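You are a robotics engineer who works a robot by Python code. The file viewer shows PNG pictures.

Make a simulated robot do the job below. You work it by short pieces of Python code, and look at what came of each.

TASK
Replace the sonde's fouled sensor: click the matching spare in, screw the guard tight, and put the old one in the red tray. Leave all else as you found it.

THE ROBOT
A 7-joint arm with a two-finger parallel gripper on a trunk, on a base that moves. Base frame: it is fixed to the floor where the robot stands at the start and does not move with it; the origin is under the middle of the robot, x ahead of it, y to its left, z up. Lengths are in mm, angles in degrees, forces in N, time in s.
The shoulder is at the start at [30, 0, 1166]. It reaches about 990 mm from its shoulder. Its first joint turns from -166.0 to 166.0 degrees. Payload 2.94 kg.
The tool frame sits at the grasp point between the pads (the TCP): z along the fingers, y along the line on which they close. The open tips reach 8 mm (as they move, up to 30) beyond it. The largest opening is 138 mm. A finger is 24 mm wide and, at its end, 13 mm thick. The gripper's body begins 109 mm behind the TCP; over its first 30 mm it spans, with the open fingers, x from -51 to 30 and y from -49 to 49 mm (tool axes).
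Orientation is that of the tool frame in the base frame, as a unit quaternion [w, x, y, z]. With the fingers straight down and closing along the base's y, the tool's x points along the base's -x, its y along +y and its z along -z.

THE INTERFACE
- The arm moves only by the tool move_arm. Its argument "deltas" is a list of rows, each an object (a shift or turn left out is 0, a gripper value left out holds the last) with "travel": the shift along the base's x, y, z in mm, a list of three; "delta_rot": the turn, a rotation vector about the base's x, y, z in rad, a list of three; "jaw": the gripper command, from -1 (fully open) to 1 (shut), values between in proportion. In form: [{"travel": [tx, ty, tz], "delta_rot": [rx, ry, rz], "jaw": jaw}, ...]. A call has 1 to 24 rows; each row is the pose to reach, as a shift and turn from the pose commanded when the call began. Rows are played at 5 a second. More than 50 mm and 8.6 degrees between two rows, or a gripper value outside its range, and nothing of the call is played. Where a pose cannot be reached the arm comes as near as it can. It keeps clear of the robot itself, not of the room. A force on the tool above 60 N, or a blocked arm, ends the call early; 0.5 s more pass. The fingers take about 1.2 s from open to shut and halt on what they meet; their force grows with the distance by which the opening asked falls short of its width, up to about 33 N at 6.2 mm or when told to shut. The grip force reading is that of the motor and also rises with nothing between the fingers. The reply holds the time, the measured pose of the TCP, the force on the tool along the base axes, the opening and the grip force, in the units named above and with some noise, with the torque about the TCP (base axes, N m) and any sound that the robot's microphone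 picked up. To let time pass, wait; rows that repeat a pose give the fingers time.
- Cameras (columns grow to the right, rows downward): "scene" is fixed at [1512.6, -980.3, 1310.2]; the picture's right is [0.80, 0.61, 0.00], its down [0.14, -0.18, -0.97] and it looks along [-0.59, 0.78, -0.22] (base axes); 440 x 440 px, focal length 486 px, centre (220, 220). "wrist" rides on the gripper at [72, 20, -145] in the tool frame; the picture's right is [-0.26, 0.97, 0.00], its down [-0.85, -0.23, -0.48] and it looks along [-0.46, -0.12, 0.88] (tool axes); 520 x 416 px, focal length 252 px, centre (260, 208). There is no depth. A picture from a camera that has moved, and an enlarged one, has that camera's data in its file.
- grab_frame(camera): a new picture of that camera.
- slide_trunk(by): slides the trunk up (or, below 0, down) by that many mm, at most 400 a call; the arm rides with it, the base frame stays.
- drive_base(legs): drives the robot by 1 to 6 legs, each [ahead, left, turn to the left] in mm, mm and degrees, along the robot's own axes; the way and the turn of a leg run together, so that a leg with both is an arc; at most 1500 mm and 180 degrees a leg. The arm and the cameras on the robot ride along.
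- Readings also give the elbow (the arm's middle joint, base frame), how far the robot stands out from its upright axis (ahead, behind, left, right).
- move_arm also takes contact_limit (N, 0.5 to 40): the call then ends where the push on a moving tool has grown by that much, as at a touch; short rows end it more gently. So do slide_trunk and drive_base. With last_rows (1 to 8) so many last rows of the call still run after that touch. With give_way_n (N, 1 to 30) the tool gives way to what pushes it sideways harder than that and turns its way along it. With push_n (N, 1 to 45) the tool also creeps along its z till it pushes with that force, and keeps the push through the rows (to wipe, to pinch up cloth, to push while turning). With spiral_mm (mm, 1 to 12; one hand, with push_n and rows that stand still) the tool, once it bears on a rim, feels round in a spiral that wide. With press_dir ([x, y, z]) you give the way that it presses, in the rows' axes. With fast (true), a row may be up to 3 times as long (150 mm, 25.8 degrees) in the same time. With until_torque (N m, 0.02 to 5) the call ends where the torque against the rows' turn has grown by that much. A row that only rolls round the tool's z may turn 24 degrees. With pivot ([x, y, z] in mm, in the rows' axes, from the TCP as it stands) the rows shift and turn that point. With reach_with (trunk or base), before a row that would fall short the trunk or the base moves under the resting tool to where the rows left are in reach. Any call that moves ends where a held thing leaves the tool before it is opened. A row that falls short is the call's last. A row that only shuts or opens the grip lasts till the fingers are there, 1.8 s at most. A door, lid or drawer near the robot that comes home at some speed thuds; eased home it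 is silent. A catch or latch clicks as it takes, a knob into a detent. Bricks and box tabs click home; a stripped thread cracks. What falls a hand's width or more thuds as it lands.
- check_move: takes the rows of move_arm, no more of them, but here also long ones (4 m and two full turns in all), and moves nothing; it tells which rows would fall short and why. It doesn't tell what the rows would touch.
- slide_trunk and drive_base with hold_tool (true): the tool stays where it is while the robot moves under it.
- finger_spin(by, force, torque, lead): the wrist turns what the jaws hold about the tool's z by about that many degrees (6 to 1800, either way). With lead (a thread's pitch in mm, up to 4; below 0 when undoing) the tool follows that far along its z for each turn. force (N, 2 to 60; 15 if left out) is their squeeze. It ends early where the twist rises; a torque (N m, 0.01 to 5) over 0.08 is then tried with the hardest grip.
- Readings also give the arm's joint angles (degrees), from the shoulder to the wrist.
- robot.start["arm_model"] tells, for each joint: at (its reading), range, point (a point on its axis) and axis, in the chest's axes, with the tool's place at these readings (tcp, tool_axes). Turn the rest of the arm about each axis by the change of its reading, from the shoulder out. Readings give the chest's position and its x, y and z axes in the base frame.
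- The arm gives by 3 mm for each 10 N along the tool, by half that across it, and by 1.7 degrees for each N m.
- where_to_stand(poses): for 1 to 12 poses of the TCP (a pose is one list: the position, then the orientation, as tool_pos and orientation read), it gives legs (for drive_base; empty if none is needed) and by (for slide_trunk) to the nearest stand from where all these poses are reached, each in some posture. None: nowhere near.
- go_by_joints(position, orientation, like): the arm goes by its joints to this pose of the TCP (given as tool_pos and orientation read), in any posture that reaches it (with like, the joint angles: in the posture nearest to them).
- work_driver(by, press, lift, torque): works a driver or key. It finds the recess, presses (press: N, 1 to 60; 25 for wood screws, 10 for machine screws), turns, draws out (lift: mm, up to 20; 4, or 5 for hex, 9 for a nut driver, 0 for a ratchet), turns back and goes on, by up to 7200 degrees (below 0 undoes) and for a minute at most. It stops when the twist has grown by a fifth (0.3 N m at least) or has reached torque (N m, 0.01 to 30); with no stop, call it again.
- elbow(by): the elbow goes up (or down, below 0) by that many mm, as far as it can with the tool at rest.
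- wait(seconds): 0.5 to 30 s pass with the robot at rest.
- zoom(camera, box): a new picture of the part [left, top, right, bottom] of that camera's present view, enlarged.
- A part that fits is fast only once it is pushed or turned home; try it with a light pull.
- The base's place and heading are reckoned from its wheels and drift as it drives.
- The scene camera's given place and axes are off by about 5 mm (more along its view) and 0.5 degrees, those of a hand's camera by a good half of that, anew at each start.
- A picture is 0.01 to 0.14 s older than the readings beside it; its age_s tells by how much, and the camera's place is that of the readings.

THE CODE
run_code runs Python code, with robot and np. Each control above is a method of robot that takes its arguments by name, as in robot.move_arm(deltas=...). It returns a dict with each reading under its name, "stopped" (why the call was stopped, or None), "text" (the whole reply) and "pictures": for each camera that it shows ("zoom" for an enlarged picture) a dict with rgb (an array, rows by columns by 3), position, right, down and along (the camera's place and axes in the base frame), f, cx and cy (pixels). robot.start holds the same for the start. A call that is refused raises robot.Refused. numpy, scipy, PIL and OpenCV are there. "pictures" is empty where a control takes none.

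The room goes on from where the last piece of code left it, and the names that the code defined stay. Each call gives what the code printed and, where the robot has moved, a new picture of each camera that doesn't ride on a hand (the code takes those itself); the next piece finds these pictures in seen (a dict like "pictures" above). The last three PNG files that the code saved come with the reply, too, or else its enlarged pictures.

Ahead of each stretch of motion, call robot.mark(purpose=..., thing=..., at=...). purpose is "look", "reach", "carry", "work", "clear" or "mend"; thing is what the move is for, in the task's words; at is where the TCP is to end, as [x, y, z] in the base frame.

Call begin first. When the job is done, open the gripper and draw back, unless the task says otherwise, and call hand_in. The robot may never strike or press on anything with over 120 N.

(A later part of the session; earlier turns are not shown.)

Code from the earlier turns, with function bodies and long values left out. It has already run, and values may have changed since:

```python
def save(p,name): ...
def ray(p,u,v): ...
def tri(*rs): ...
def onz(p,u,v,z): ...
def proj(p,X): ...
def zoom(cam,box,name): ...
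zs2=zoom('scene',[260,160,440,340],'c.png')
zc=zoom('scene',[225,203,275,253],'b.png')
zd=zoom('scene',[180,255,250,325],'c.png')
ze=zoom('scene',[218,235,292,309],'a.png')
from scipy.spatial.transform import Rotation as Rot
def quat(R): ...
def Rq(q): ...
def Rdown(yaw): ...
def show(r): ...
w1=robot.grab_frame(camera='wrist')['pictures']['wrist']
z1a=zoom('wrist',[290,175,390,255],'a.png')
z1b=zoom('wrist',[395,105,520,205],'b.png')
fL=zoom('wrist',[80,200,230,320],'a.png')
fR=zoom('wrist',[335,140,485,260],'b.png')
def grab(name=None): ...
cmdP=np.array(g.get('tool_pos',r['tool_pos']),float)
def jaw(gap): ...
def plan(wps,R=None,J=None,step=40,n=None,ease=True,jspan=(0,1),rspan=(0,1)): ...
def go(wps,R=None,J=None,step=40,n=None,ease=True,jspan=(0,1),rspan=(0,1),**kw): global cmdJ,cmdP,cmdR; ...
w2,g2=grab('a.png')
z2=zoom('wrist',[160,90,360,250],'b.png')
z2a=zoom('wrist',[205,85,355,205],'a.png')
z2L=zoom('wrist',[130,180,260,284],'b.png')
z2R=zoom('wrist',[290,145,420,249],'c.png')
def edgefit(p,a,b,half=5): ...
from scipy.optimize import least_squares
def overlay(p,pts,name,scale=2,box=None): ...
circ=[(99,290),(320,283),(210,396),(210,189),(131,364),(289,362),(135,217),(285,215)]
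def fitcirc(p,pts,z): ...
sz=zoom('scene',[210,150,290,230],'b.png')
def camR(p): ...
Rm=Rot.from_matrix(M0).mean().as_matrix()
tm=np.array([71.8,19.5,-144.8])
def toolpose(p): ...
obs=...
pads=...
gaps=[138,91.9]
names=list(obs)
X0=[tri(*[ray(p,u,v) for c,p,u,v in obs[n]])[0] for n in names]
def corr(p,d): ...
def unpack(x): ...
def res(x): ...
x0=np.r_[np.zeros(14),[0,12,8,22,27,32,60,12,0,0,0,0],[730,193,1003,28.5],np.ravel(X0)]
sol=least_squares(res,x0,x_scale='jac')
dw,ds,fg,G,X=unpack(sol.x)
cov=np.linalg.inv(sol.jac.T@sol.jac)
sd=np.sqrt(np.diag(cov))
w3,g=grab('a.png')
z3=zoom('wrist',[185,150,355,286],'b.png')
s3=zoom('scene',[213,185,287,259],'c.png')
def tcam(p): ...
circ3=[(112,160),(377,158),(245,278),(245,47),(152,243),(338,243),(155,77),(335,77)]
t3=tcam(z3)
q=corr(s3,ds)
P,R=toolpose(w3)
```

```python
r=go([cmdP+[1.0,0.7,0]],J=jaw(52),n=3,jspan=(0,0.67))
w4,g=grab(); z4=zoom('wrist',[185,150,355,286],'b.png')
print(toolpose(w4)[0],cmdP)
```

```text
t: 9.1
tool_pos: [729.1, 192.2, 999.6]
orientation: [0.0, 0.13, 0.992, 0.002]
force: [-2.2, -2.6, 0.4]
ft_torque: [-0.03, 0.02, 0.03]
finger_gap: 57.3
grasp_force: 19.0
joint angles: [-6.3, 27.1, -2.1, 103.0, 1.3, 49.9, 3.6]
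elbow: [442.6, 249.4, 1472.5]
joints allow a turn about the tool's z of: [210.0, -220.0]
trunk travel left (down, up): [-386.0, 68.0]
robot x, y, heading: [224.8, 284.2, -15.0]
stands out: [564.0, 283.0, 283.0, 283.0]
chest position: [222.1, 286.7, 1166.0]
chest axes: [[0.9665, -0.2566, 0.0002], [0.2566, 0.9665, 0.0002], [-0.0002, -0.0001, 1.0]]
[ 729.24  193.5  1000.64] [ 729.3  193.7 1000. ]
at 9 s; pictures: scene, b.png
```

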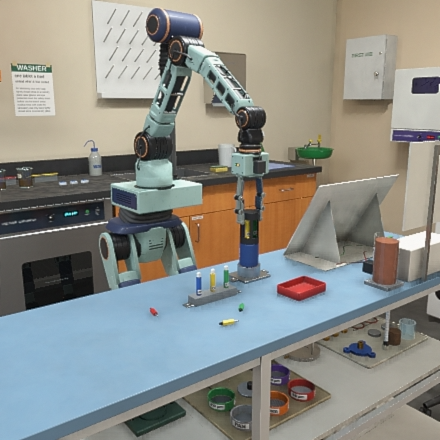

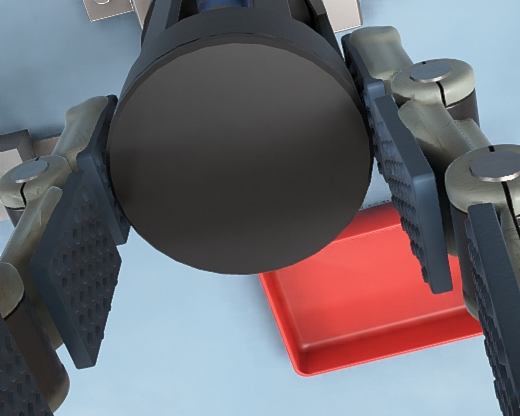

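```python
guardP=cmdP.copy()
robot.mark(purpose='work',thing='sonde guard',at=[729,193,1006])
r=robot.finger_spin(by=-1080,force=30,torque=2.0,lead=-3); print(r['text'])
w5,g=grab('a.png'); s5=zoom('scene',[213,185,287,259],'c.png')
print(toolpose(w5)[0])
```

```text
t: 46.0
tool_pos: [728.5, 192.1, 1013.5]
orientation: [0.005, 0.992, -0.125, -0.003]
force: [-0.6, 0.3, -1.1]
ft_torque: [-0.01, -0.04, 0.01]
finger_gap: 57.7
grasp_force: 32.8
joint angles: [28.4, 32.9, 44.1, 102.0, -27.5, 56.7, -153.6]
elbow: [426.0, 145.5, 1455.6]
trunk travel left (down, up): [-386.0, 68.0]
robot x, y, heading: [224.9, 284.2, -15.0]
stands out: [610.0, 283.0, 283.0, 283.0]
chest position: [222.4, 286.8, 1165.9]
chest axes: [[0.9665, -0.2565, 0.0], [0.2565, 0.9665, 0.0], [0.0, 0.0, 1.0]]
fingers rolled: -1080.0
strokes: 7
stopped: it has come off its thread and is still held
[ 728.83  192.79 1012.58]
at 46 s; pictures: scene, a.png, c.png
```

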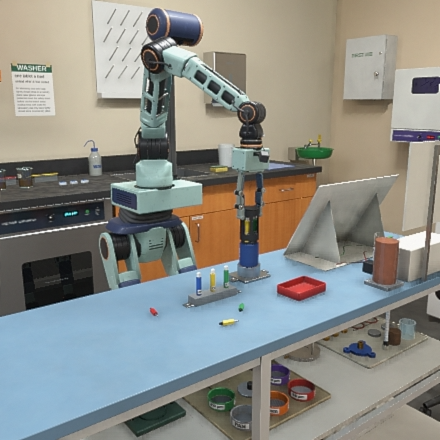

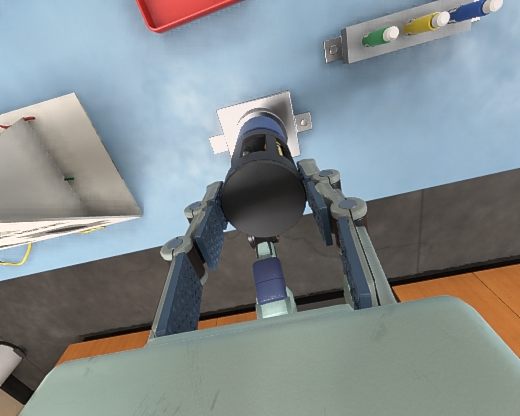

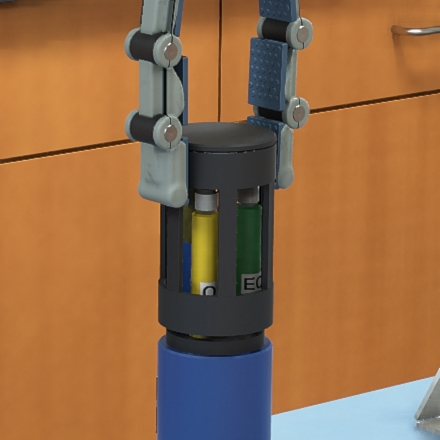

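```python
r5=r
z5a=zoom('wrist',[200,80,325,180],'a.png')
z5b=zoom('wrist',[400,0,520,96],'b.png')
z5c=zoom('wrist',[185,140,355,276],'c.png')
z5d=robot.zoom(camera='wrist',box=[310,0,430,96])['pictures']['zoom']
for n,Xi in zip(names,X): print(n,proj(corr(z5a,dw),Xi),proj(corr(z5b,dw),Xi))
```

```text
sL [434.08 171.23] [-414.54  525.  ]
sR [ 73.44 266.47] [-790.19  624.2 ]
rk [1149.14 -309.81] [330.27  23.94]
bl [1247.22 -333.16] [432.44  -0.38]
ye [1025.93 -265.72] [201.93  69.86]
gr [ 807.1  -205.56] [-26.   132.53]
c1 [415.93 306.99] [-433.45  666.41]
c2 [147.12 373.72] [-713.45  735.91]
c3 [ 67.67 120.22] [-796.2   471.87]
t1 [465.14 197.29] [-382.19  552.14]
t2 [ 58.79 300.88] [-805.45  660.04]
at 46 s; pictures: a.png, b.png, c.png
```

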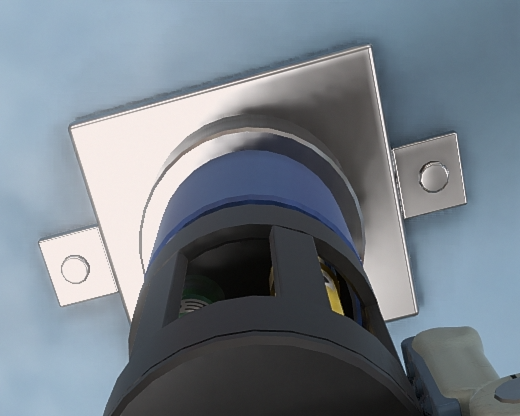

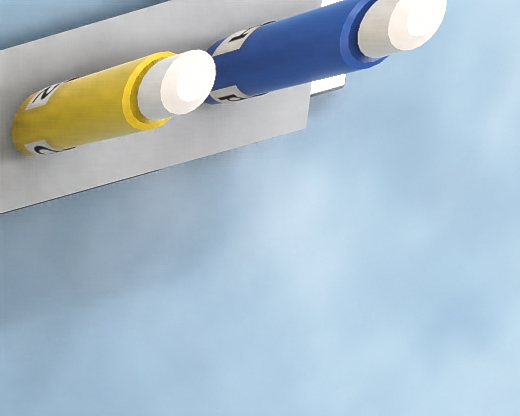

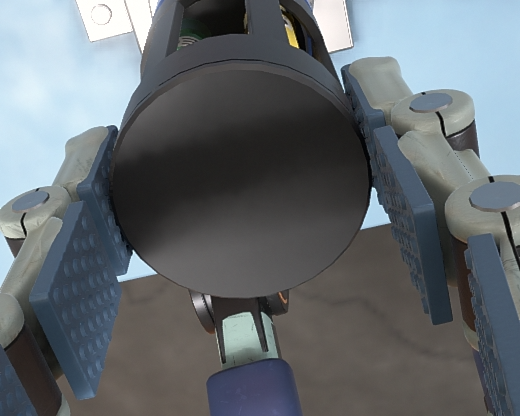

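```python
cmdP=np.array([728.8,192.6,1013.0]); cmdR=Rdown(165.6); cmdJ=1.0
offP=cmdP.copy()
park=np.array([645.,90.])
wps=[[728.8,192.6,1060],[728.8,192.6,1103],[700,157,1116],[655,102,1075],[645,90,990],[645,90,910]]
rows,_,_=plan(wps,R=Rdown(85),n=24,rspan=(0.15,1))
print(robot.check_move(deltas=rows)['text'])
print(np.array([x['travel']+[np.degrees(x['delta_rot'][2])] for x in rows]))
robot.mark(purpose='carry',thing='sonde guard',at=[645,90,898])
r=go(wps,R=Rdown(85),n=24,rspan=(0.15,1))
s6=zoom('scene',[222,205,278,261],'a.png'); s6b=zoom('scene',[170,235,250,315],'b.png'); w6,g=grab('c.png')
```

```text
every row is in reach
[[   0.      0.      1.95   -0.  ]
 [   0.      0.      7.6    -0.  ]
 [   0.      0.     16.59   -0.  ]
 [   0.      0.     28.6    -0.  ]
 [   0.      0.     43.29   -0.  ]
 [   0.      0.     61.94   -0.59]
 [   0.      0.     82.78   -5.27]
 [  -2.36   -2.92   94.22  -10.36]
 [ -17.6   -21.78  101.25  -15.78]
 [ -33.39  -41.24  102.43  -21.45]
 [ -48.99  -60.35   94.5   -27.28]
 [ -63.7   -78.33   80.17  -33.19]
 [ -73.26  -89.95   63.69  -39.1 ]
 [ -77.63  -95.21   45.08  -44.93]
 [ -81.01  -99.26   21.95  -50.6 ]
 [ -83.12 -101.79   -1.98  -56.02]
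 [ -83.8  -102.6   -23.63  -61.11]
 [ -83.8  -102.6   -42.56  -65.78]
 [ -83.8  -102.6   -59.55  -69.97]
 [ -83.8  -102.6   -74.26  -73.58]
 [ -83.8  -102.6   -86.31  -76.53]
 [ -83.8  -102.6   -95.35  -78.73]
 [ -83.8  -102.6  -101.03  -80.12]
 [ -83.8  -102.6  -103.    -80.6 ]]
t: 51.2
tool_pos: [645.6, 92.2, 910.1]
orientation: [-0.002, -0.676, 0.737, 0.006]
force: [1.2, 0.1, -0.9]
ft_torque: [-0.04, 0.04, -0.02]
finger_gap: 57.7
grasp_force: 31.9
joint angles: [28.5, 33.2, 21.5, 115.1, -19.9, 36.1, -93.7]
elbow: [422.7, 133.2, 1450.7]
joints allow a turn about the tool's z of: [340.0, -110.0]
trunk travel left (down, up): [-386.0, 68.0]
robot x, y, heading: [224.9, 284.2, -15.0]
stands out: [512.0, 283.0, 283.0, 283.0]
chest position: [222.6, 286.9, 1165.9]
chest axes: [[0.9666, -0.2565, -0.0002], [0.2565, 0.9666, -0.0002], [0.0002, 0.0001, 1.0]]
at 51 s; pictures: scene, a.png, b.png, c.png
```

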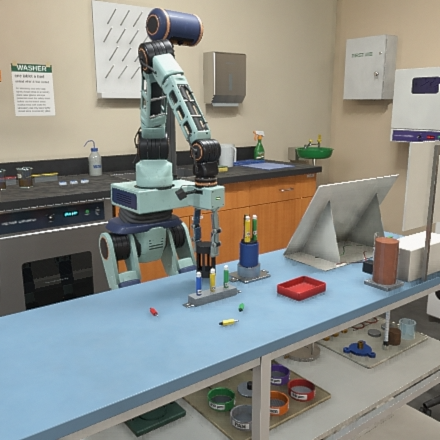

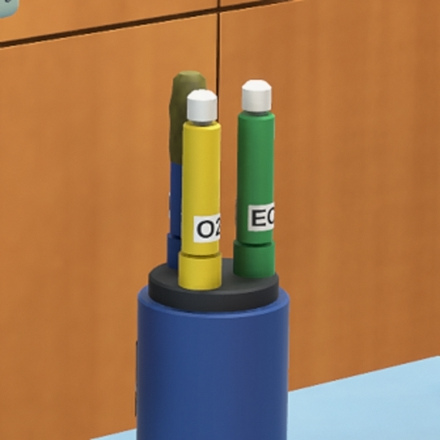

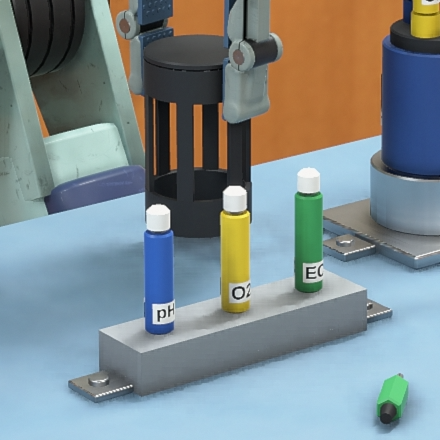

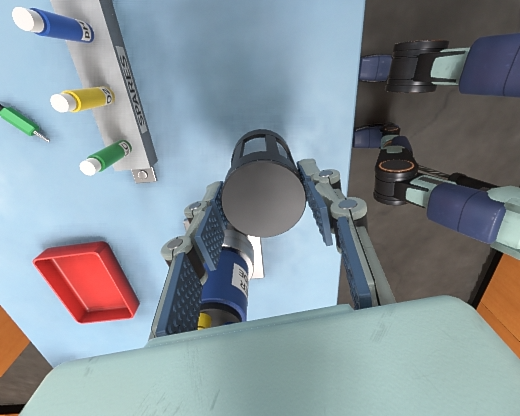

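```python
z6=zoom('wrist',[0,0,140,112],'a.png')
r=go([[645,90,890]],n=7,ease=False,contact_limit=4)
w7,g=grab(); z7=zoom('wrist',[0,0,140,112],'b.png'); print(toolpose(w7)[0])
s7=zoom('scene',[170,235,250,315],'c.png')
```

```text
t: 53.2
tool_pos: [646.5, 91.7, 894.4]
orientation: [-0.002, -0.676, 0.737, 0.006]
force: [0.5, 0.0, 0.3]
ft_torque: [-0.05, -0.04, -0.03]
finger_gap: 57.7
grasp_force: 32.5
joint angles: [27.6, 35.2, 20.4, 115.0, -21.0, 34.1, -92.8]
elbow: [434.1, 125.8, 1439.8]
joints allow a turn about the tool's z of: [340.0, -110.0]
trunk travel left (down, up): [-386.0, 68.0]
robot x, y, heading: [224.9, 284.2, -15.0]
stands out: [512.0, 283.0, 283.0, 283.0]
chest position: [222.3, 286.8, 1165.9]
chest axes: [[0.9665, -0.2565, 0.0], [0.2565, 0.9665, 0.0], [0.0, 0.0, 1.0]]
stopped in row 7: the force on the tool changed by as much as was asked; the commanded pose now lies on the row's line, as far along as the tool got
[645.01  89.55 894.13]
at 53 s; pictures: scene, a.png, b.png, c.png
```

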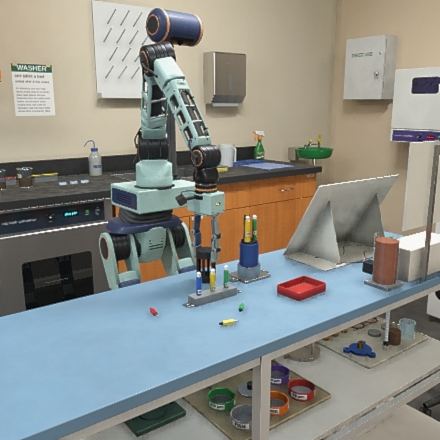

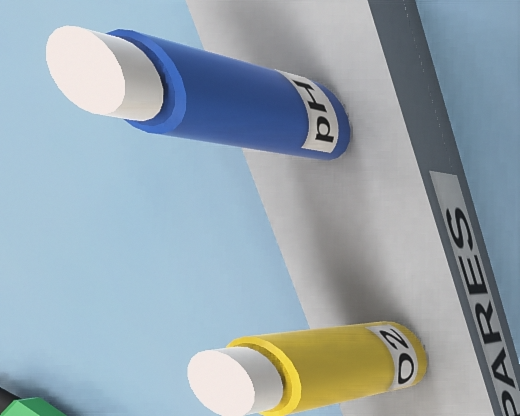

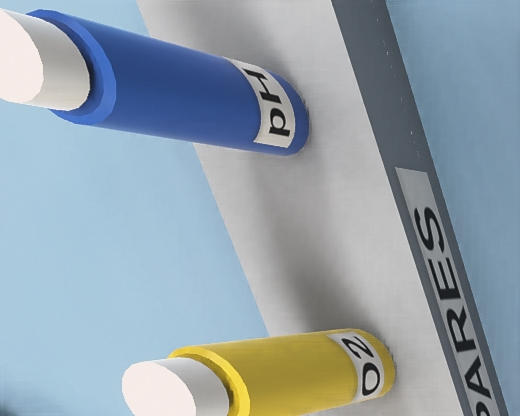

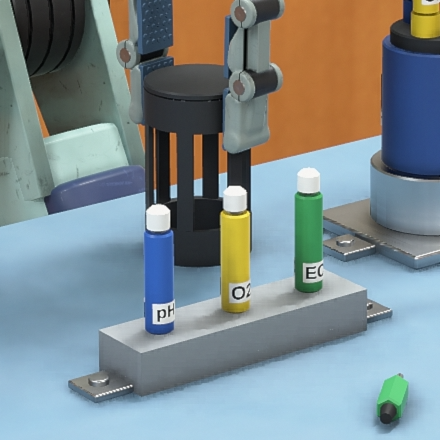

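```python
cmdP=np.array([645,90,894.3]); cmdR=Rdown(85); parkP=cmdP.copy()
robot.mark(purpose='clear',thing='sonde guard',at=[645,90,945])
r=robot.move_arm(deltas=[{'jaw':jaw(74)}]); cmdJ=jaw(74); show(r)
robot.mark(purpose='reach',thing='fouled pH sensor',at=[714,197,970])
wps=[[645,90,945],[648,95,1000],[680,145,1040],[713.5,196.8,1030]]
rows,_,_=plan(wps,R=Rdown(-15),J=jaw(36),n=22,rspan=(0.1,1),jspan=(0.4,0.9))
print(robot.check_move(deltas=rows)['text'])
r=go(wps,R=Rdown(-15),J=jaw(36),n=22,rspan=(0.1,1),jspan=(0.4,0.9))
w8,g=grab('a.png'); z8=zoom('wrist',[215,105,315,185],'b.png'); s8=zoom('scene',[211,180,285,254],'c.png'); print(toolpose(w8)[0])
```

```text
{'stopped': None, 't': 53.7, 'tool_pos': [646.5, 91.7, 894.4], 'orientation': [-0.002, -0.676, 0.737, 0.006], 'force': [-0.2, 0.8, 0.1], 'ft_torque': [-0.02, 0.06, -0.02], 'finger_gap': 74.4, 'grasp_force': 0.1, 'joint angles': [27.6, 35.2, 20.4, 115.0, -21.0, 34.0, -92.8]}
every row is in reach
t: 58.4
tool_pos: [714.4, 198.3, 1030.6]
orientation: [0.003, 0.13, 0.992, 0.003]
force: [0.4, -0.2, 0.0]
ft_torque: [0.0, 0.04, 0.03]
finger_gap: 35.1
grasp_force: 0.0
joint angles: [2.6, 22.3, 8.8, 105.0, -3.7, 52.7, 7.7]
elbow: [410.7, 233.6, 1486.8]
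joints allow a turn about the tool's z of: [220.0, -230.0]
trunk travel left (down, up): [-386.0, 68.0]
robot x, y, heading: [224.9, 284.2, -15.0]
stands out: [547.0, 283.0, 283.0, 283.0]
chest position: [222.4, 286.9, 1165.9]
chest axes: [[0.9665, -0.2565, -0.0001], [0.2565, 0.9665, -0.0001], [0.0001, 0.0001, 1.0]]
[ 712.39  198.23 1030.32]
at 58 s; pictures: scene, a.png, b.png, c.png
```

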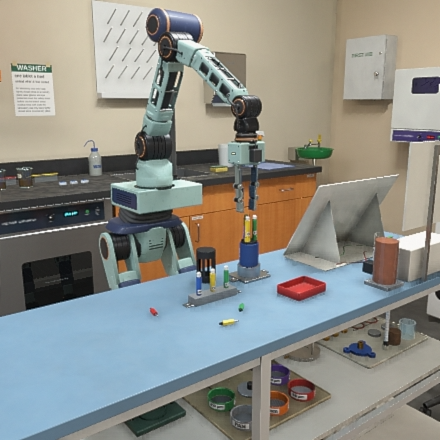

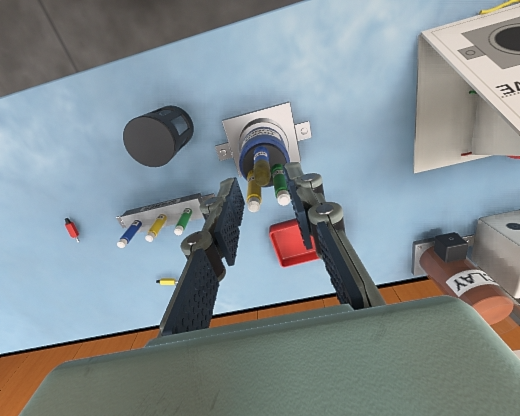

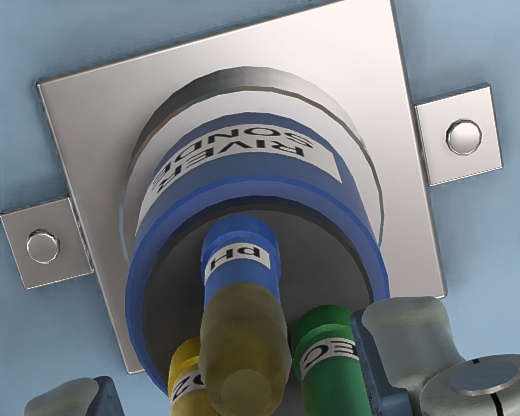

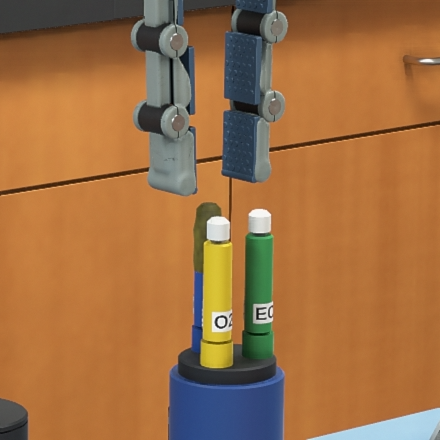

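```python
z8b=zoom('wrist',[218,140,318,220],'a.png'); z8c=zoom('wrist',[108,180,208,260],'b.png')
q=corr(z8b,dw); P,R=toolpose(w8)
print([proj(q,P+R@np.array([xx,s*18,30])) for xx,s in ((12,-1),(-12,-1),(12,1),(-12,1))])
```

```text
[array([ 92.83, 192.8 ]), array([141.44, 331.28]), array([331.24, 129.76]), array([367.41, 275.25])]
at 58 s; pictures: a.png, b.png
```

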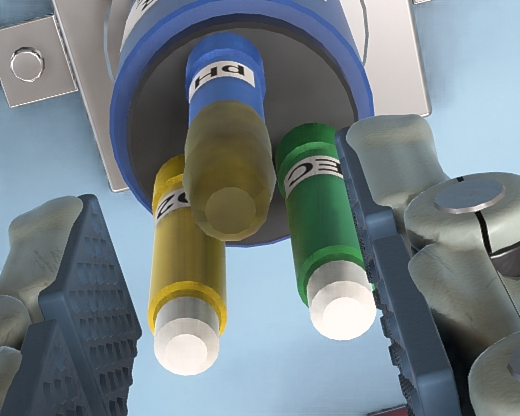

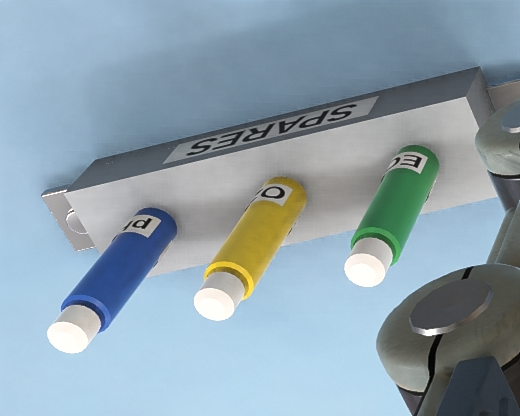

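```python
obs={'sL':[(1,z1b,42,210),(2,z2a,72,182.5),('s',ze,88,259),(5,z5a,434,177),(8,z8,41,247)],
 'sR':[(1,z1b,350,135),(2,z2a,335,112.5),('s',ze,273,210),(5,z5a,75,269),(8,z8,464,137)],
 'bl':[(1,z1a,185,297),('s',zd,117,112),(2,z2L,5,175),(5,z5b,428,8),(6,z6,72,66),(8,z8c,66,338)],
 'ye':[(1,z1a,319,269),('s',zd,205,90),(2,z2L,105,150),(5,z5b,198,76),(6,z6,210,380),(8,z8c,213,306)],
 'gr':[(1,z1a,456,241),('s',zd,290,70),(8,z8c,365,273)],
 'c1':[(1,z1b,77,101),(2,z2a,69,78),(5,z5a,416,313),(8,z8,38,85)],
 'c2':[(1,z1b,332,40),(2,z2a,287,16)],
 'c3':[(2,z2a,324,215),('s',ze,313,237),(5,z5a,70,127),(8,z8,443,295)],
 'c4':[(5,z5a,370,46),(8,z8,130,371),('s',ze,164,277)],
 'O2':[(8,z8b,184,355),('s',s6,201.5,93)],
 'EC':[(8,z8b,343,318),('s',s6,256,83)],
 'pH':[(8,z8b,231,211),('s',s6,189,74)],
}
views={1:w1,2:w2,3:w3,5:w5,6:w6,8:w8}; vk=list(views)
names=list(obs)
def shift(p,e):
    P,R=toolpose(p); D=Rot.from_rotvec(e[3:]).as_matrix(); q=dict(p)
    q['position']=P+e[:3]+D@(np.array(p['position'])-P); q['right'],q['down'],q['along']=(D@camR(p)).T; return q
tips=[(fL,138,[(294,21),(343,114),None,None]),(fR,138,[None,None,(96,57),(105,171)]),(z2L,91.9,[(279,36),(324,141),None,None]),(z2R,91.9,[None,None,(127,52),(146,170)]),
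      (z3,75.4,[(78,107),(110,186),(381,29),(398,117)]),(z8b,35.1,[(95,193),(142,331),(334,131),None])]
gi={138:0,91.9:1,75.4:2,35.1:3}
nv=len(vk)
def unpack(x): return x[:7],x[7:14],x[14:20],x[20:24],x[24:24+6*nv].reshape(-1,6),x[24+6*nv:].reshape(-1,3)
def res(x):
    dw,ds,fg,G,E,X=unpack(x); out=[]
    out+=list(dw[:3]/[3,3,5])+list(dw[3:6]/0.006)+[dw[6]/0.02]+list(ds[:3]/10)+list(ds[3:6]/0.012)+[ds[6]/0.02]
    out+=list(np.ravel(E/([0.8]*3+[0.002]*3)))
    cam=lambda c,p: corr(p,ds) if c=='s' else corr(shift(p,E[vk.index(c)]),dw)
    for i,n in enumerate(names):
        for c,p,u,v in obs[n]: out+=list((proj(cam(c,p),X[i])-(u,v))/1.3)
    for p,gap,cs in tips:
        P,R=toolpose(p); q=corr(p,dw)
        for c,(sx,sy) in zip(cs,((1,-1),(-1,-1),(1,1),(-1,1))):
            if c: out+=list((proj(q,P+R@np.array([sx*fg[1],sy*(gap/2+fg[0]),fg[2+gi[gap]]]))-c)/2)
    out+=[fg[0]/0.5,(fg[1]-12)/0.7,(fg[2]-8)/0.7,(fg[5]-29.7)/0.7,(G[3]-28.6)/0.4]
    for c,p,cc in ((2,z2a,circ),(3,z3,circ3)):
        q=cam(c,p); out+=[(np.linalg.norm(onz(q,u,v,G[2])[:2]-G[:2])-G[3])/0.4 for u,v in cc]
    q=corr(zc,ds); out+=list((proj(q,G[:3])-(216.5,72))/1.5); out+=[(2*G[3]*q['f']/((G[:3]-q['position'])@q['along'])-172)/1.5]
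    out+=list((G[:2]-(X[0]+X[1])[:2]/2)/0.3)+list((G[:2]-X[-3:,:2].mean(0))/0.3)
    for v,p,hg,tz,cs in ((2,sz,46,fg[3],(((159,277),-12,-1),((264,252),12,1),((296,256),-12,1))),(8,s8,17.6,fg[5],(((197,192),-12,-1),((223,176),12,1),((256,182),-12,1)))):
        P,R=toolpose(shift(views[v],E[vk.index(v)])); q=corr(p,ds)
        for c,xx,s in cs: out+=list((proj(q,P+R@np.array([xx,s*hg,tz]))-c)/2)
    return np.array(out)
X0=[tri(*[ray(p,u,v) for c,p,u,v in obs[n]])[0] for n in names]
x0=np.r_[dw,ds,[0,12,8,24,27,30],G,np.zeros(6*nv),np.ravel(X0)]
sol=least_squares(res,x0,x_scale='jac'); dw,ds,fg,G,E,X=unpack(sol.x)
print('dw',dw[:3],np.degrees(dw[3:6]),dw[6],'ds',ds[:3],np.degrees(ds[3:6]),ds[6]); print('fg',fg,'G',G); PT=dict(zip(names,X)); print(PT); print(sol.cost,len(sol.fun)); print(np.c_[E[:,:3],np.degrees(E[:,3:])])
P8,R8=toolpose(shift(w8,E[-1])); print(P8,R8)
for n in ('pH','O2','EC'): print(n,R8.T@(PT[n]-P8))
```

```text
dw [-1.6  -1.59 -4.8 ] [-0.3  -0.11 -0.02] -0.00955784036752998 ds [7.37 2.58 0.15] [-0.29 -0.31  0.02] 0.0014035382706108345
fg [ 0.39 11.91  7.99 24.09 27.   29.74] G [ 728.82  192.9  1001.98   28.5 ]
{'sL': array([711.94, 132.62, 804.86]), 'sR': array([745.36, 253.03, 804.71]), 'bl': array([738.22, -54.45, 881.31]), 'ye': array([750.01, -11.34, 881.62]), 'gr': array([762.69,  32.55, 881.52]), 'c1': array([673.35, 157.3 , 804.43]), 'c2': array([699.59, 251.79, 805.68]), 'c3': array([784.28, 228.14, 805.18]), 'c4': array([757.58, 134.11, 805.33]), 'O2': array([732.76, 177.52, 988.34]), 'EC': array([739.85, 203.73, 988.47]), 'pH': array([713.7 , 197.37, 989.54])}
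34.68813721277111 208
[[ 0.35 -0.63 -0.1   0.02 -0.04 -0.2 ]
 [-0.75  0.64  0.1  -0.04  0.01  0.01]
 [-0.12 -0.95  0.24 -0.01 -0.   -0.  ]
 [-0.27  0.   -0.02  0.   -0.03 -0.05]
 [-0.12  1.49  0.15  0.   -0.    0.05]
 [ 0.87 -0.58 -0.36 -0.02 -0.05  0.13]]
[ 713.26  197.65 1029.96] [[-0.97  0.25  0.  ]
 [ 0.25  0.97  0.01]
 [-0.    0.01 -1.  ]]
pH [-0.4  -0.56 40.41]
O2 [-23.87 -14.94  41.52]
EC [-24.08  12.21  41.67]
at 58 s; pictures: none, as the robot has not moved
```

```python
r=go([[713.8,196.7,972]],J=jaw(30),step=25)
w9,g=grab(); z9=zoom('wrist',[205,125,335,255],'a.png'); print(toolpose(w9)[0])
r=robot.move_arm(deltas=[{'jaw':1.0}]); cmdJ=1.0; show(r); r10=r
w10,g=grab(); z10=zoom('wrist',[205,125,335,255],'b.png'); s10=zoom('scene',[211,190,285,264],'c.png'); print(toolpose(w10)[0])
```

```text
t: 59.7
tool_pos: [712.4, 198.0, 972.0]
orientation: [0.002, 0.128, 0.992, 0.004]
force: [0.2, 0.2, -0.5]
ft_torque: [-0.03, -0.02, -0.01]
finger_gap: 31.2
grasp_force: 0.1
joint angles: [2.0, 27.8, 8.0, 107.8, -4.7, 44.5, 8.3]
elbow: [445.4, 226.1, 1467.8]
joints allow a turn about the tool's z of: [220.0, -230.0]
trunk travel left (down, up): [-386.0, 68.0]
robot x, y, heading: [224.9, 284.2, -15.0]
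stands out: [547.0, 283.0, 283.0, 283.0]
chest position: [222.4, 286.8, 1165.9]
chest axes: [[0.9665, -0.2565, 0.0], [0.2565, 0.9665, -0.0001], [0.0, 0.0, 1.0]]
[713.11 197.19 972.17]
{'stopped': None, 't': 60.4, 'tool_pos': [712.4, 198.2, 971.8], 'orientation': [0.002, 0.128, 0.992, 0.004], 'force': [1.0, 0.2, -0.3], 'ft_torque': [0.03, 0.0, 0.01], 'finger_gap': 14.1, 'grasp_force': 32.7, 'joint angles': [2.0, 27.8, 8.1, 107.8, -4.7, 44.5, 8.3]}
[713.24 197.39 971.96]
at 60 s; pictures: scene, a.png, b.png, c.png
```

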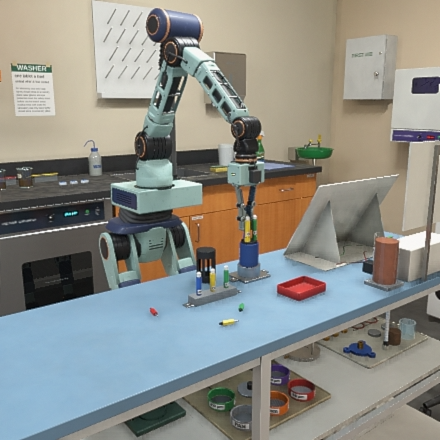

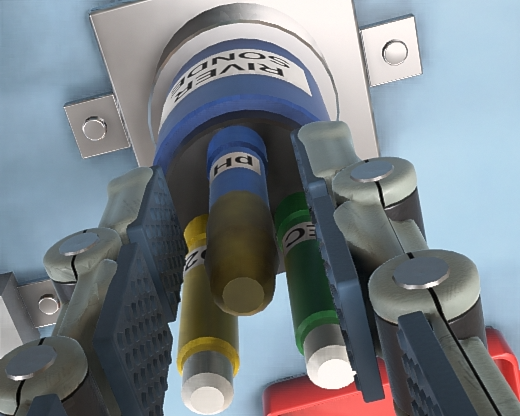

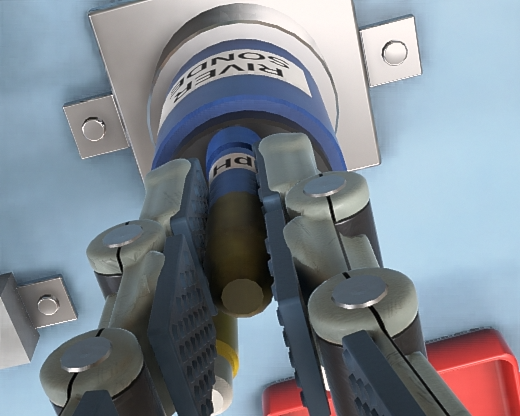

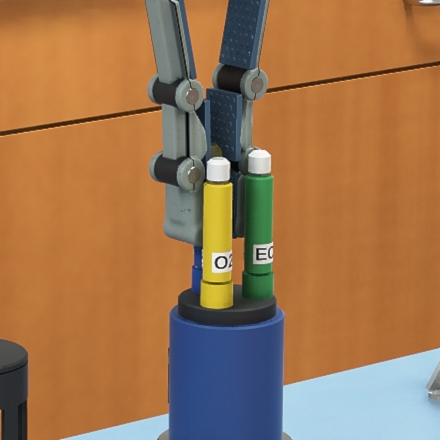

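```python
seatP=cmdP.copy()
robot.mark(purpose='work',thing='fouled pH sensor',at=[714,197,1002])
r=go([cmdP+[0,0,30]],n=7,ease=False,contact_limit=35)
w11,g=grab(); z11=zoom('wrist',[205,125,335,255],'b.png'); s11=zoom('scene',[211,190,285,264],'c.png'); print(toolpose(w11)[0])
```

```text
t: 62.2
tool_pos: [712.9, 196.7, 1002.3]
orientation: [0.002, 0.128, 0.992, 0.004]
force: [-0.7, -0.6, -0.9]
ft_torque: [0.02, -0.03, 0.0]
finger_gap: 14.1
grasp_force: 33.0
joint angles: [2.2, 25.0, 8.4, 106.4, -4.1, 48.7, 8.0]
elbow: [428.8, 230.7, 1479.5]
joints allow a turn about the tool's z of: [220.0, -230.0]
trunk travel left (down, up): [-386.0, 68.0]
robot x, y, heading: [224.9, 284.2, -15.0]
stands out: [548.0, 283.0, 283.0, 283.0]
chest position: [222.4, 286.8, 1165.9]
chest axes: [[0.9665, -0.2565, 0.0], [0.2565, 0.9665, 0.0], [0.0, 0.0, 1.0]]
heard: pop
[ 713.78  196.66 1002.7 ]
at 62 s; pictures: scene, b.png, c.png
```

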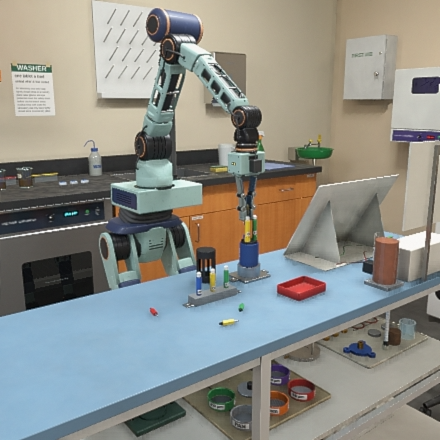

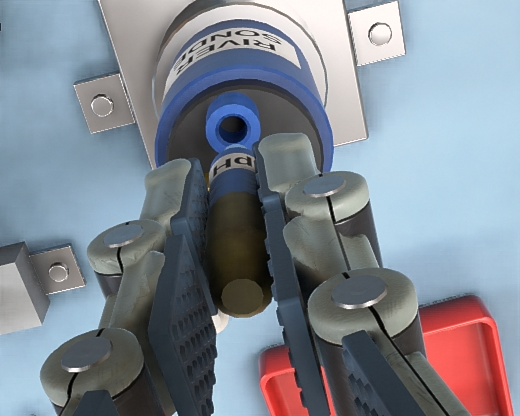

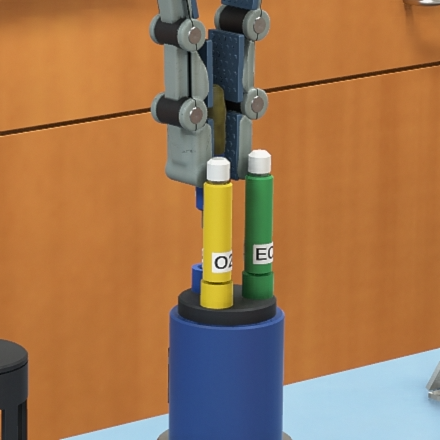

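```python
z11b=zoom('wrist',[225,125,305,189],'a.png')
zt6=None
c2=corr(z2,dw); cs=corr(zs2,ds)
for a,b in (((285,310),(41,306)),((444,267),(106,282)),((472,375),(162,300)),((315,416),(96,326))):
    print(tri(ray(c2,*a),ray(cs,*b)))
print('stand',[onz(cs,u,v,799) for u,v in ((57,236),(160,270))], 'clay',onz(cs,254,302,797),onz(cs,312,322,797))
c6=corr(w6,dw)
print([onz(c6,u,v,820) for u,v in ((33,262),(106,241),(138,317),(76,323))])
tv=np.array([np.sin(np.radians(15)),np.cos(np.radians(15)),0]); nv_=np.array([tv[1],-tv[0],0])
for yaw,tilt in ((-105,60),(-105,50),(75,45)):
    R=Rot.from_rotvec(nv_*np.radians(tilt)).as_matrix()@Rdown(yaw)
    rows,_,_=plan([[714,197,1065],[800,190,1060],[890,170,950],[900,170,860]],R=R,n=24,rspan=(0.1,1))
    print(yaw,tilt,R[:,2],R[:,0],np.degrees(np.linalg.norm(rows[-1]['delta_rot'])),robot.check_move(deltas=rows)['text'])
```

```text
(array([860.3 , 133.55, 817.73]), [2.629655817882864, 2.6296558178828646])
(array([884.54, 242.76, 820.09]), [3.0520933686775042, 3.0520933686774403])
(array([969.76, 224.67, 823.82]), [0.8800081810532205, 0.8800081810531549])
(array([947.06, 108.51, 823.07]), [0.1608244557280343, 0.16082445572810203])
stand [array([711.62, 429.17, 799.  ]), array([891.31, 383.58, 799.  ])] clay [1030.03  350.25  797.  ] [1107.5   328.32  797.  ]
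[array([950.28, 112.55, 820.  ]), array([847.67, 117.36, 820.  ]), array([888.33, 244.72, 820.  ]), array([978.74, 224.04, 820.  ])]
-105 60 [ 0.22  0.84 -0.5 ] [0.13 0.48 0.87] 104.47751218592994 every row is in reach
-105 50 [ 0.2   0.74 -0.64] [0.17 0.62 0.77] 100.28858513676252 every row is in reach
75 45 [ 0.18  0.68 -0.71] [-0.18 -0.68 -0.71] 98.4210581181494 every row is in reach
at 62 s; pictures: scene, a.png
```

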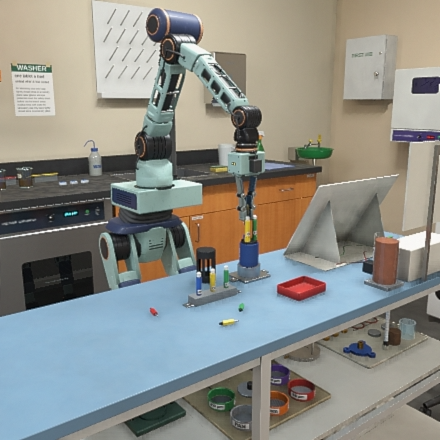

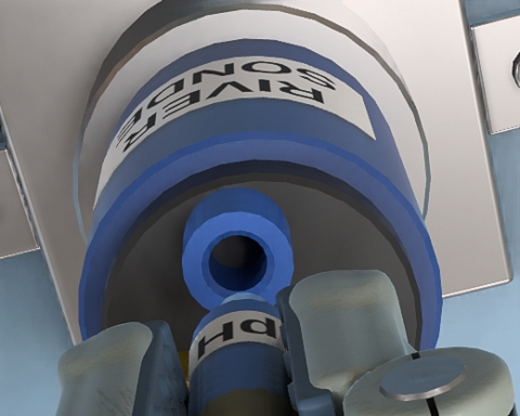

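```python
q=corr(z11b,dw); print('socket',[onz(q,238,264,z) for z in (925,927,929)])
Rlay=Rot.from_rotvec(nv_*np.radians(57)).as_matrix()@Rdown(-105)
lay=np.array([915,178,0])-11*tv
robot.mark(purpose='carry',thing='fouled pH sensor',at=[float(lay[0]),float(lay[1]),833])
wps=[[713.8,196.7,1045],[716,196.5,1066],[790,192,1062],[880,174,970],[lay[0]-1,lay[1],885],[lay[0],lay[1],850]]
r=go(wps,R=Rlay,n=24,rspan=(0.16,1))
w12,g=grab('a.png'); s12=zoom('scene',[260,245,334,319],'c.png'); print(toolpose(w12)[0])
```

```text
socket [array([714.31, 196.09, 925.  ]), array([713.7 , 196.41, 927.  ]), array([713.08, 196.74, 929.  ])]
t: 67.6
tool_pos: [911.7, 169.3, 850.2]
orientation: [-0.286, 0.698, 0.536, 0.379]
force: [-1.3, 1.0, 0.5]
ft_torque: [-0.01, -0.01, 0.0]
finger_gap: 14.1
grasp_force: 32.7
joint angles: [17.6, 89.6, 14.3, 29.6, 40.3, 81.8, 61.1]
elbow: [562.5, 95.0, 1134.6]
joints allow a turn about the tool's z of: [110.0, -240.0]
trunk travel left (down, up): [-386.0, 68.0]
robot x, y, heading: [224.9, 284.2, -15.0]
stands out: [742.0, 283.0, 283.0, 283.0]
chest position: [222.4, 286.8, 1165.9]
chest axes: [[0.9666, -0.2565, 0.0], [0.2565, 0.9666, 0.0], [0.0, 0.0, 1.0]]
[912.79 169.6  850.19]
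at 68 s; pictures: scene, a.png, c.png
```

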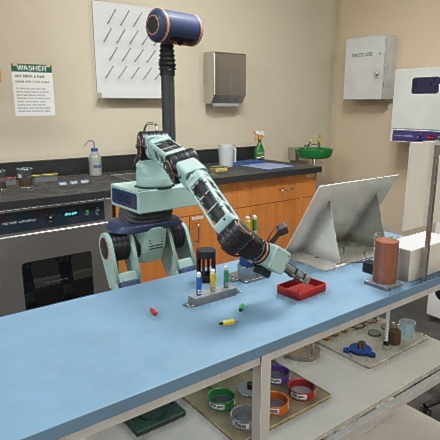

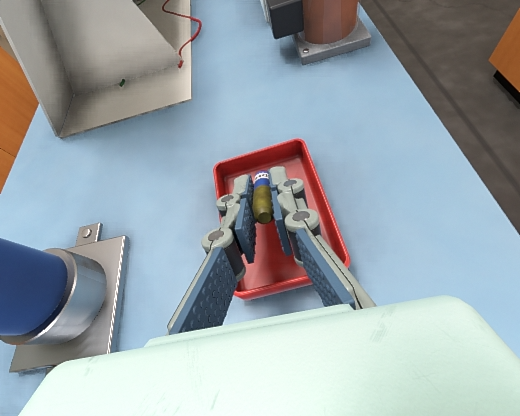

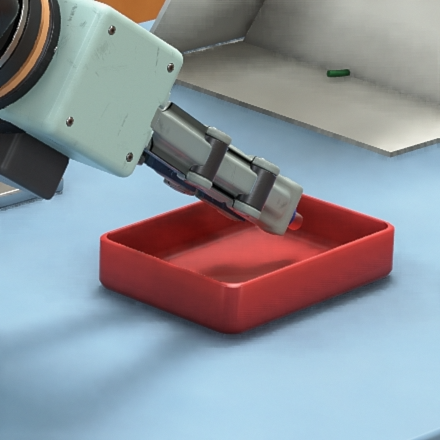

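```python
s12b=zoom('scene',[290,268,320,298],'a.png')
P,R=toolpose(w12); q=corr(s12b,ds)
print([(z,proj(q,P+R@np.array([0,0,z]))) for z in (30,44,50,56,62)])
r=go([[lay[0],lay[1],831]],n=5,ease=False,contact_limit=3)
s13=zoom('scene',[260,245,334,319],'b.png')
robot.mark(purpose='clear',thing='fouled pH sensor',at=[float(lay[0]),float(lay[1]),833])
r=robot.move_arm(deltas=[{'jaw':jaw(32)}]); cmdJ=jaw(32); print(r['text'])
w13,g=grab(); z13=zoom('wrist',[170,120,390,320],'c.png')
```

```text
[(30, array([225.53, 153.02])), (44, array([266.58, 177.71])), (50, array([284.02, 188.2 ])), (56, array([301.36, 198.63])), (62, array([318.61, 209.01]))]
t: 69.2
tool_pos: [912.0, 168.4, 835.5]
orientation: [-0.286, 0.698, 0.536, 0.379]
force: [0.3, 0.0, -0.4]
ft_torque: [0.04, -0.02, 0.02]
finger_gap: 14.1
grasp_force: 32.7
joint angles: [17.2, 92.5, 14.2, 25.7, 40.1, 82.7, 61.5]
elbow: [559.5, 95.1, 1116.9]
joints allow a turn about the tool's z of: [110.0, -240.0]
trunk travel left (down, up): [-386.0, 68.0]
robot x, y, heading: [224.9, 284.2, -15.0]
stands out: [743.0, 283.0, 283.0, 283.0]
chest position: [222.4, 286.8, 1165.8]
chest axes: [[0.9666, -0.2564, -0.0001], [0.2564, 0.9666, 0.0], [0.0001, -0.0001, 1.0]]
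stopped in row 5: the force on the tool changed by as much as was asked; the commanded pose now lies on the row's line, as far along as the tool got
t: 69.8
tool_pos: [912.0, 168.4, 835.7]
orientation: [-0.286, 0.698, 0.536, 0.379]
force: [-0.5, 0.3, -0.4]
mean force: [0.23, 0.01, -0.19]
ft_torque: [0.01, 0.0, -0.03]
finger_gap: 31.6
grasp_force: 0.0
joint angles: [17.1, 92.6, 14.2, 25.6, 40.1, 82.7, 61.5]
elbow: [559.5, 95.1, 1116.9]
joints allow a turn about the tool's z of: [110.0, -240.0]
trunk travel left (down, up): [-386.0, 68.0]
robot x, y, heading: [224.9, 284.2, -15.0]
stands out: [743.0, 283.0, 283.0, 283.0]
chest position: [222.4, 286.8, 1165.9]
chest axes: [[0.9665, -0.2565, 0.0], [0.2565, 0.9665, 0.0], [0.0, 0.0, 1.0]]
at 70 s; pictures: scene, a.png, b.png, c.png
```

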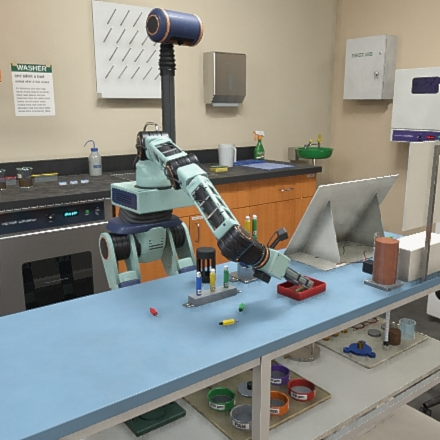

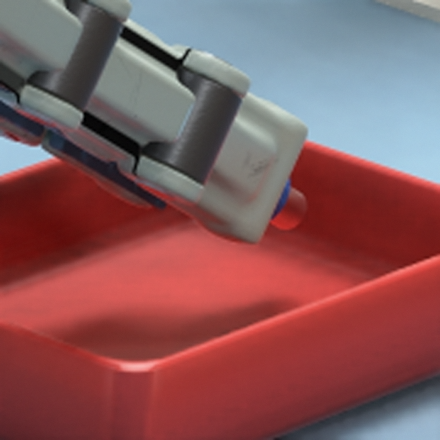

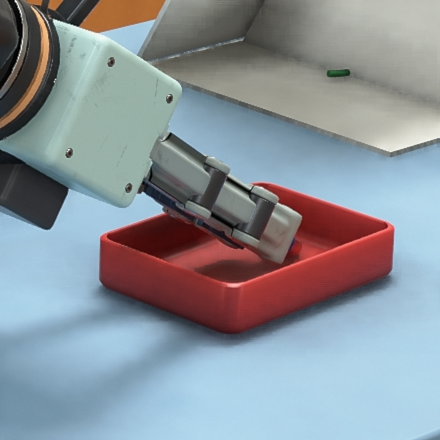

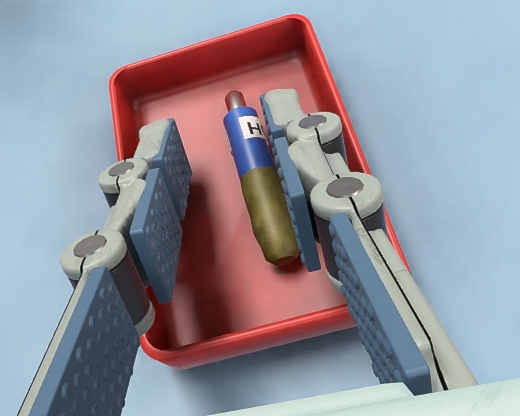

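```python
cmdP=np.array([lay[0],lay[1],835.5]); cmdR=Rlay
robot.mark(purpose='reach',thing='spare pH sensor',at=[738,-54,865])
wps=[[lay[0]-4,lay[1]-10,885],[860,90,950],[765,-32,962],[738.4,-55.2,922]]
rows,_,_=plan(wps,R=Rdown(-62),n=18,rspan=(0.05,0.92)); print(robot.check_move(deltas=rows)['text'])
r=go(wps,R=Rdown(-62),n=18,rspan=(0.05,0.92))
w14,g=grab('a.png'); z14=zoom('wrist',[218,125,318,205],'b.png'); s14=zoom('scene',[165,235,239,309],'c.png'); print(toolpose(w14))
print(proj(corr(z14,dw),PT['bl']))
```

```text
every row is in reach
t: 73.9
tool_pos: [737.8, -54.5, 923.1]
orientation: [0.004, 0.514, 0.858, 0.004]
force: [0.3, 0.4, 0.8]
ft_torque: [0.01, 0.02, 0.01]
finger_gap: 31.6
grasp_force: 0.0
joint angles: [17.0, 47.9, -4.5, 80.0, 4.9, 51.9, 23.9]
elbow: [497.3, 121.6, 1385.2]
joints allow a turn about the tool's z of: [180.0, -230.0]
trunk travel left (down, up): [-386.0, 68.0]
robot x, y, heading: [224.9, 284.2, -15.0]
stands out: [639.0, 283.0, 283.0, 283.0]
chest position: [222.4, 286.8, 1165.9]
chest axes: [[0.9666, -0.2565, 0.0], [0.2565, 0.9666, 0.0], [0.0, 0.0, 1.0]]
(array([738.4 , -52.69, 922.54]), array([[-0.47,  0.88,  0.01],
       [ 0.88,  0.47,  0.01],
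       [ 0.  ,  0.01, -1.  ]]))
[226.6  294.82]
at 74 s; pictures: scene, a.png, b.png, c.png
```

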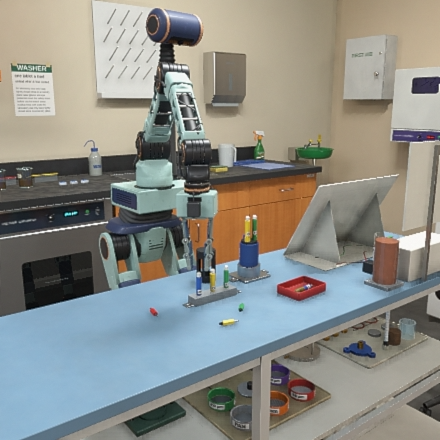

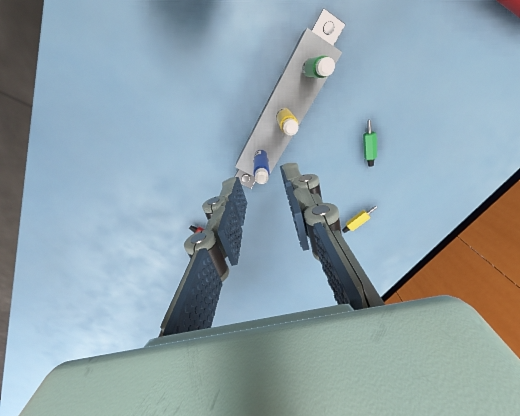

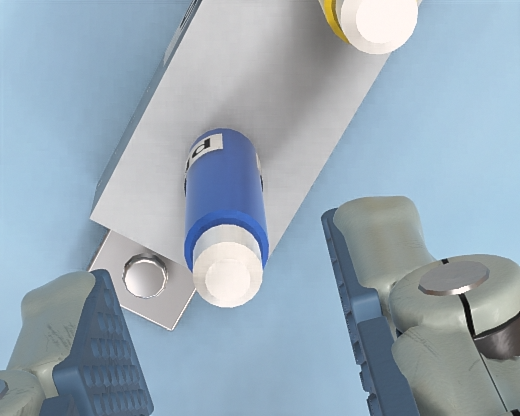

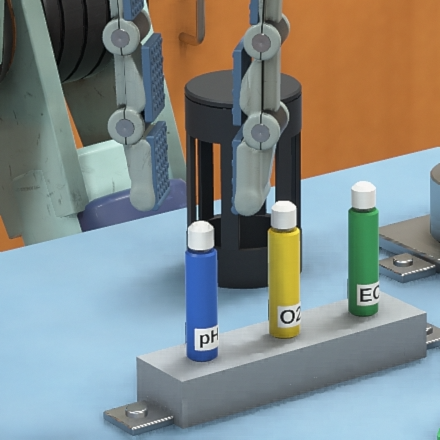

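```python
t14=tcam(z14); e=onz(t14,228,279,41.5); print('top in tool',e)
P,R=toolpose(w14); zt_=(R[:,2]+Rq(r['orientation'])[:,2])/2; print(zt_*100)
fix=Rot.from_rotvec(np.cross(zt_,[0,0,-1])).as_matrix()
d=R@e; print(d)
tgt=np.array([cmdP[0]+d[0],cmdP[1]+d[1],864.3])
r=go([[tgt[0],tgt[1],905],tgt],R=fix@cmdR,J=jaw(27),step=25)
w15,g=grab(); z15=zoom('wrist',[205,125,335,255],'a.png'); print(toolpose(w15)[0])
```

```text
top in tool [ 0.87 -0.64 41.5 ]
[  1.06   0.51 -99.99]
[ -0.55   0.78 -41.5 ]
t: 75.2
tool_pos: [737.1, -54.7, 864.8]
orientation: [0.0, 0.513, 0.858, 0.001]
force: [0.3, -0.3, -0.3]
ft_torque: [0.02, 0.01, 0.01]
finger_gap: 28.8
grasp_force: 0.0
joint angles: [16.8, 53.6, -4.5, 79.9, 5.0, 46.5, 24.1]
elbow: [514.8, 112.1, 1349.3]
joints allow a turn about the tool's z of: [180.0, -230.0]
trunk travel left (down, up): [-386.0, 68.0]
robot x, y, heading: [224.9, 284.2, -15.0]
stands out: [639.0, 283.0, 283.0, 283.0]
chest position: [222.3, 286.8, 1165.9]
chest axes: [[0.9665, -0.2565, 0.0], [0.2565, 0.9665, 0.0], [0.0, 0.0, 1.0]]
[736.88 -54.62 863.19]
at 75 s; pictures: scene, a.png
```

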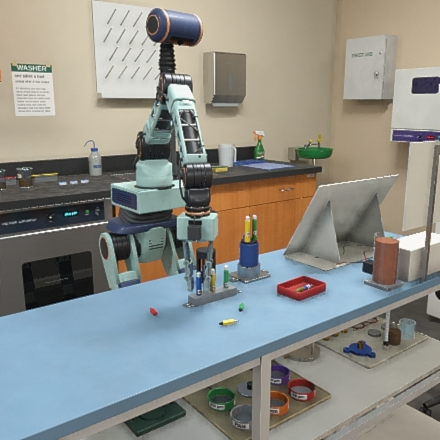

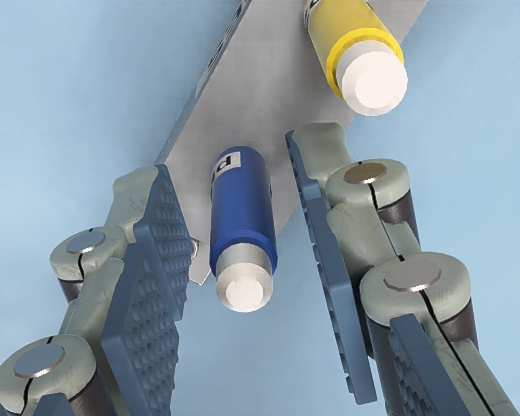

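```python
r=robot.move_arm(deltas=[{'jaw':1.0}]); cmdJ=1.0; show(r)
w16,g=grab(); z16=zoom('wrist',[205,125,335,255],'a.png'); s16=zoom('scene',[165,240,239,314],'b.png')
```

```text
{'stopped': None, 't': 75.9, 'tool_pos': [737.7, -53.7, 866.5], 'orientation': [0.0, 0.513, 0.858, 0.001], 'force': [0.8, 0.2, 0.3], 'ft_torque': [0.05, -0.05, 0.0], 'finger_gap': 14.0, 'grasp_force': 32.5, 'joint angles': [16.7, 53.5, -4.5, 79.9, 5.1, 46.6, 24.1]}
at 76 s; pictures: scene, a.png, b.png
```

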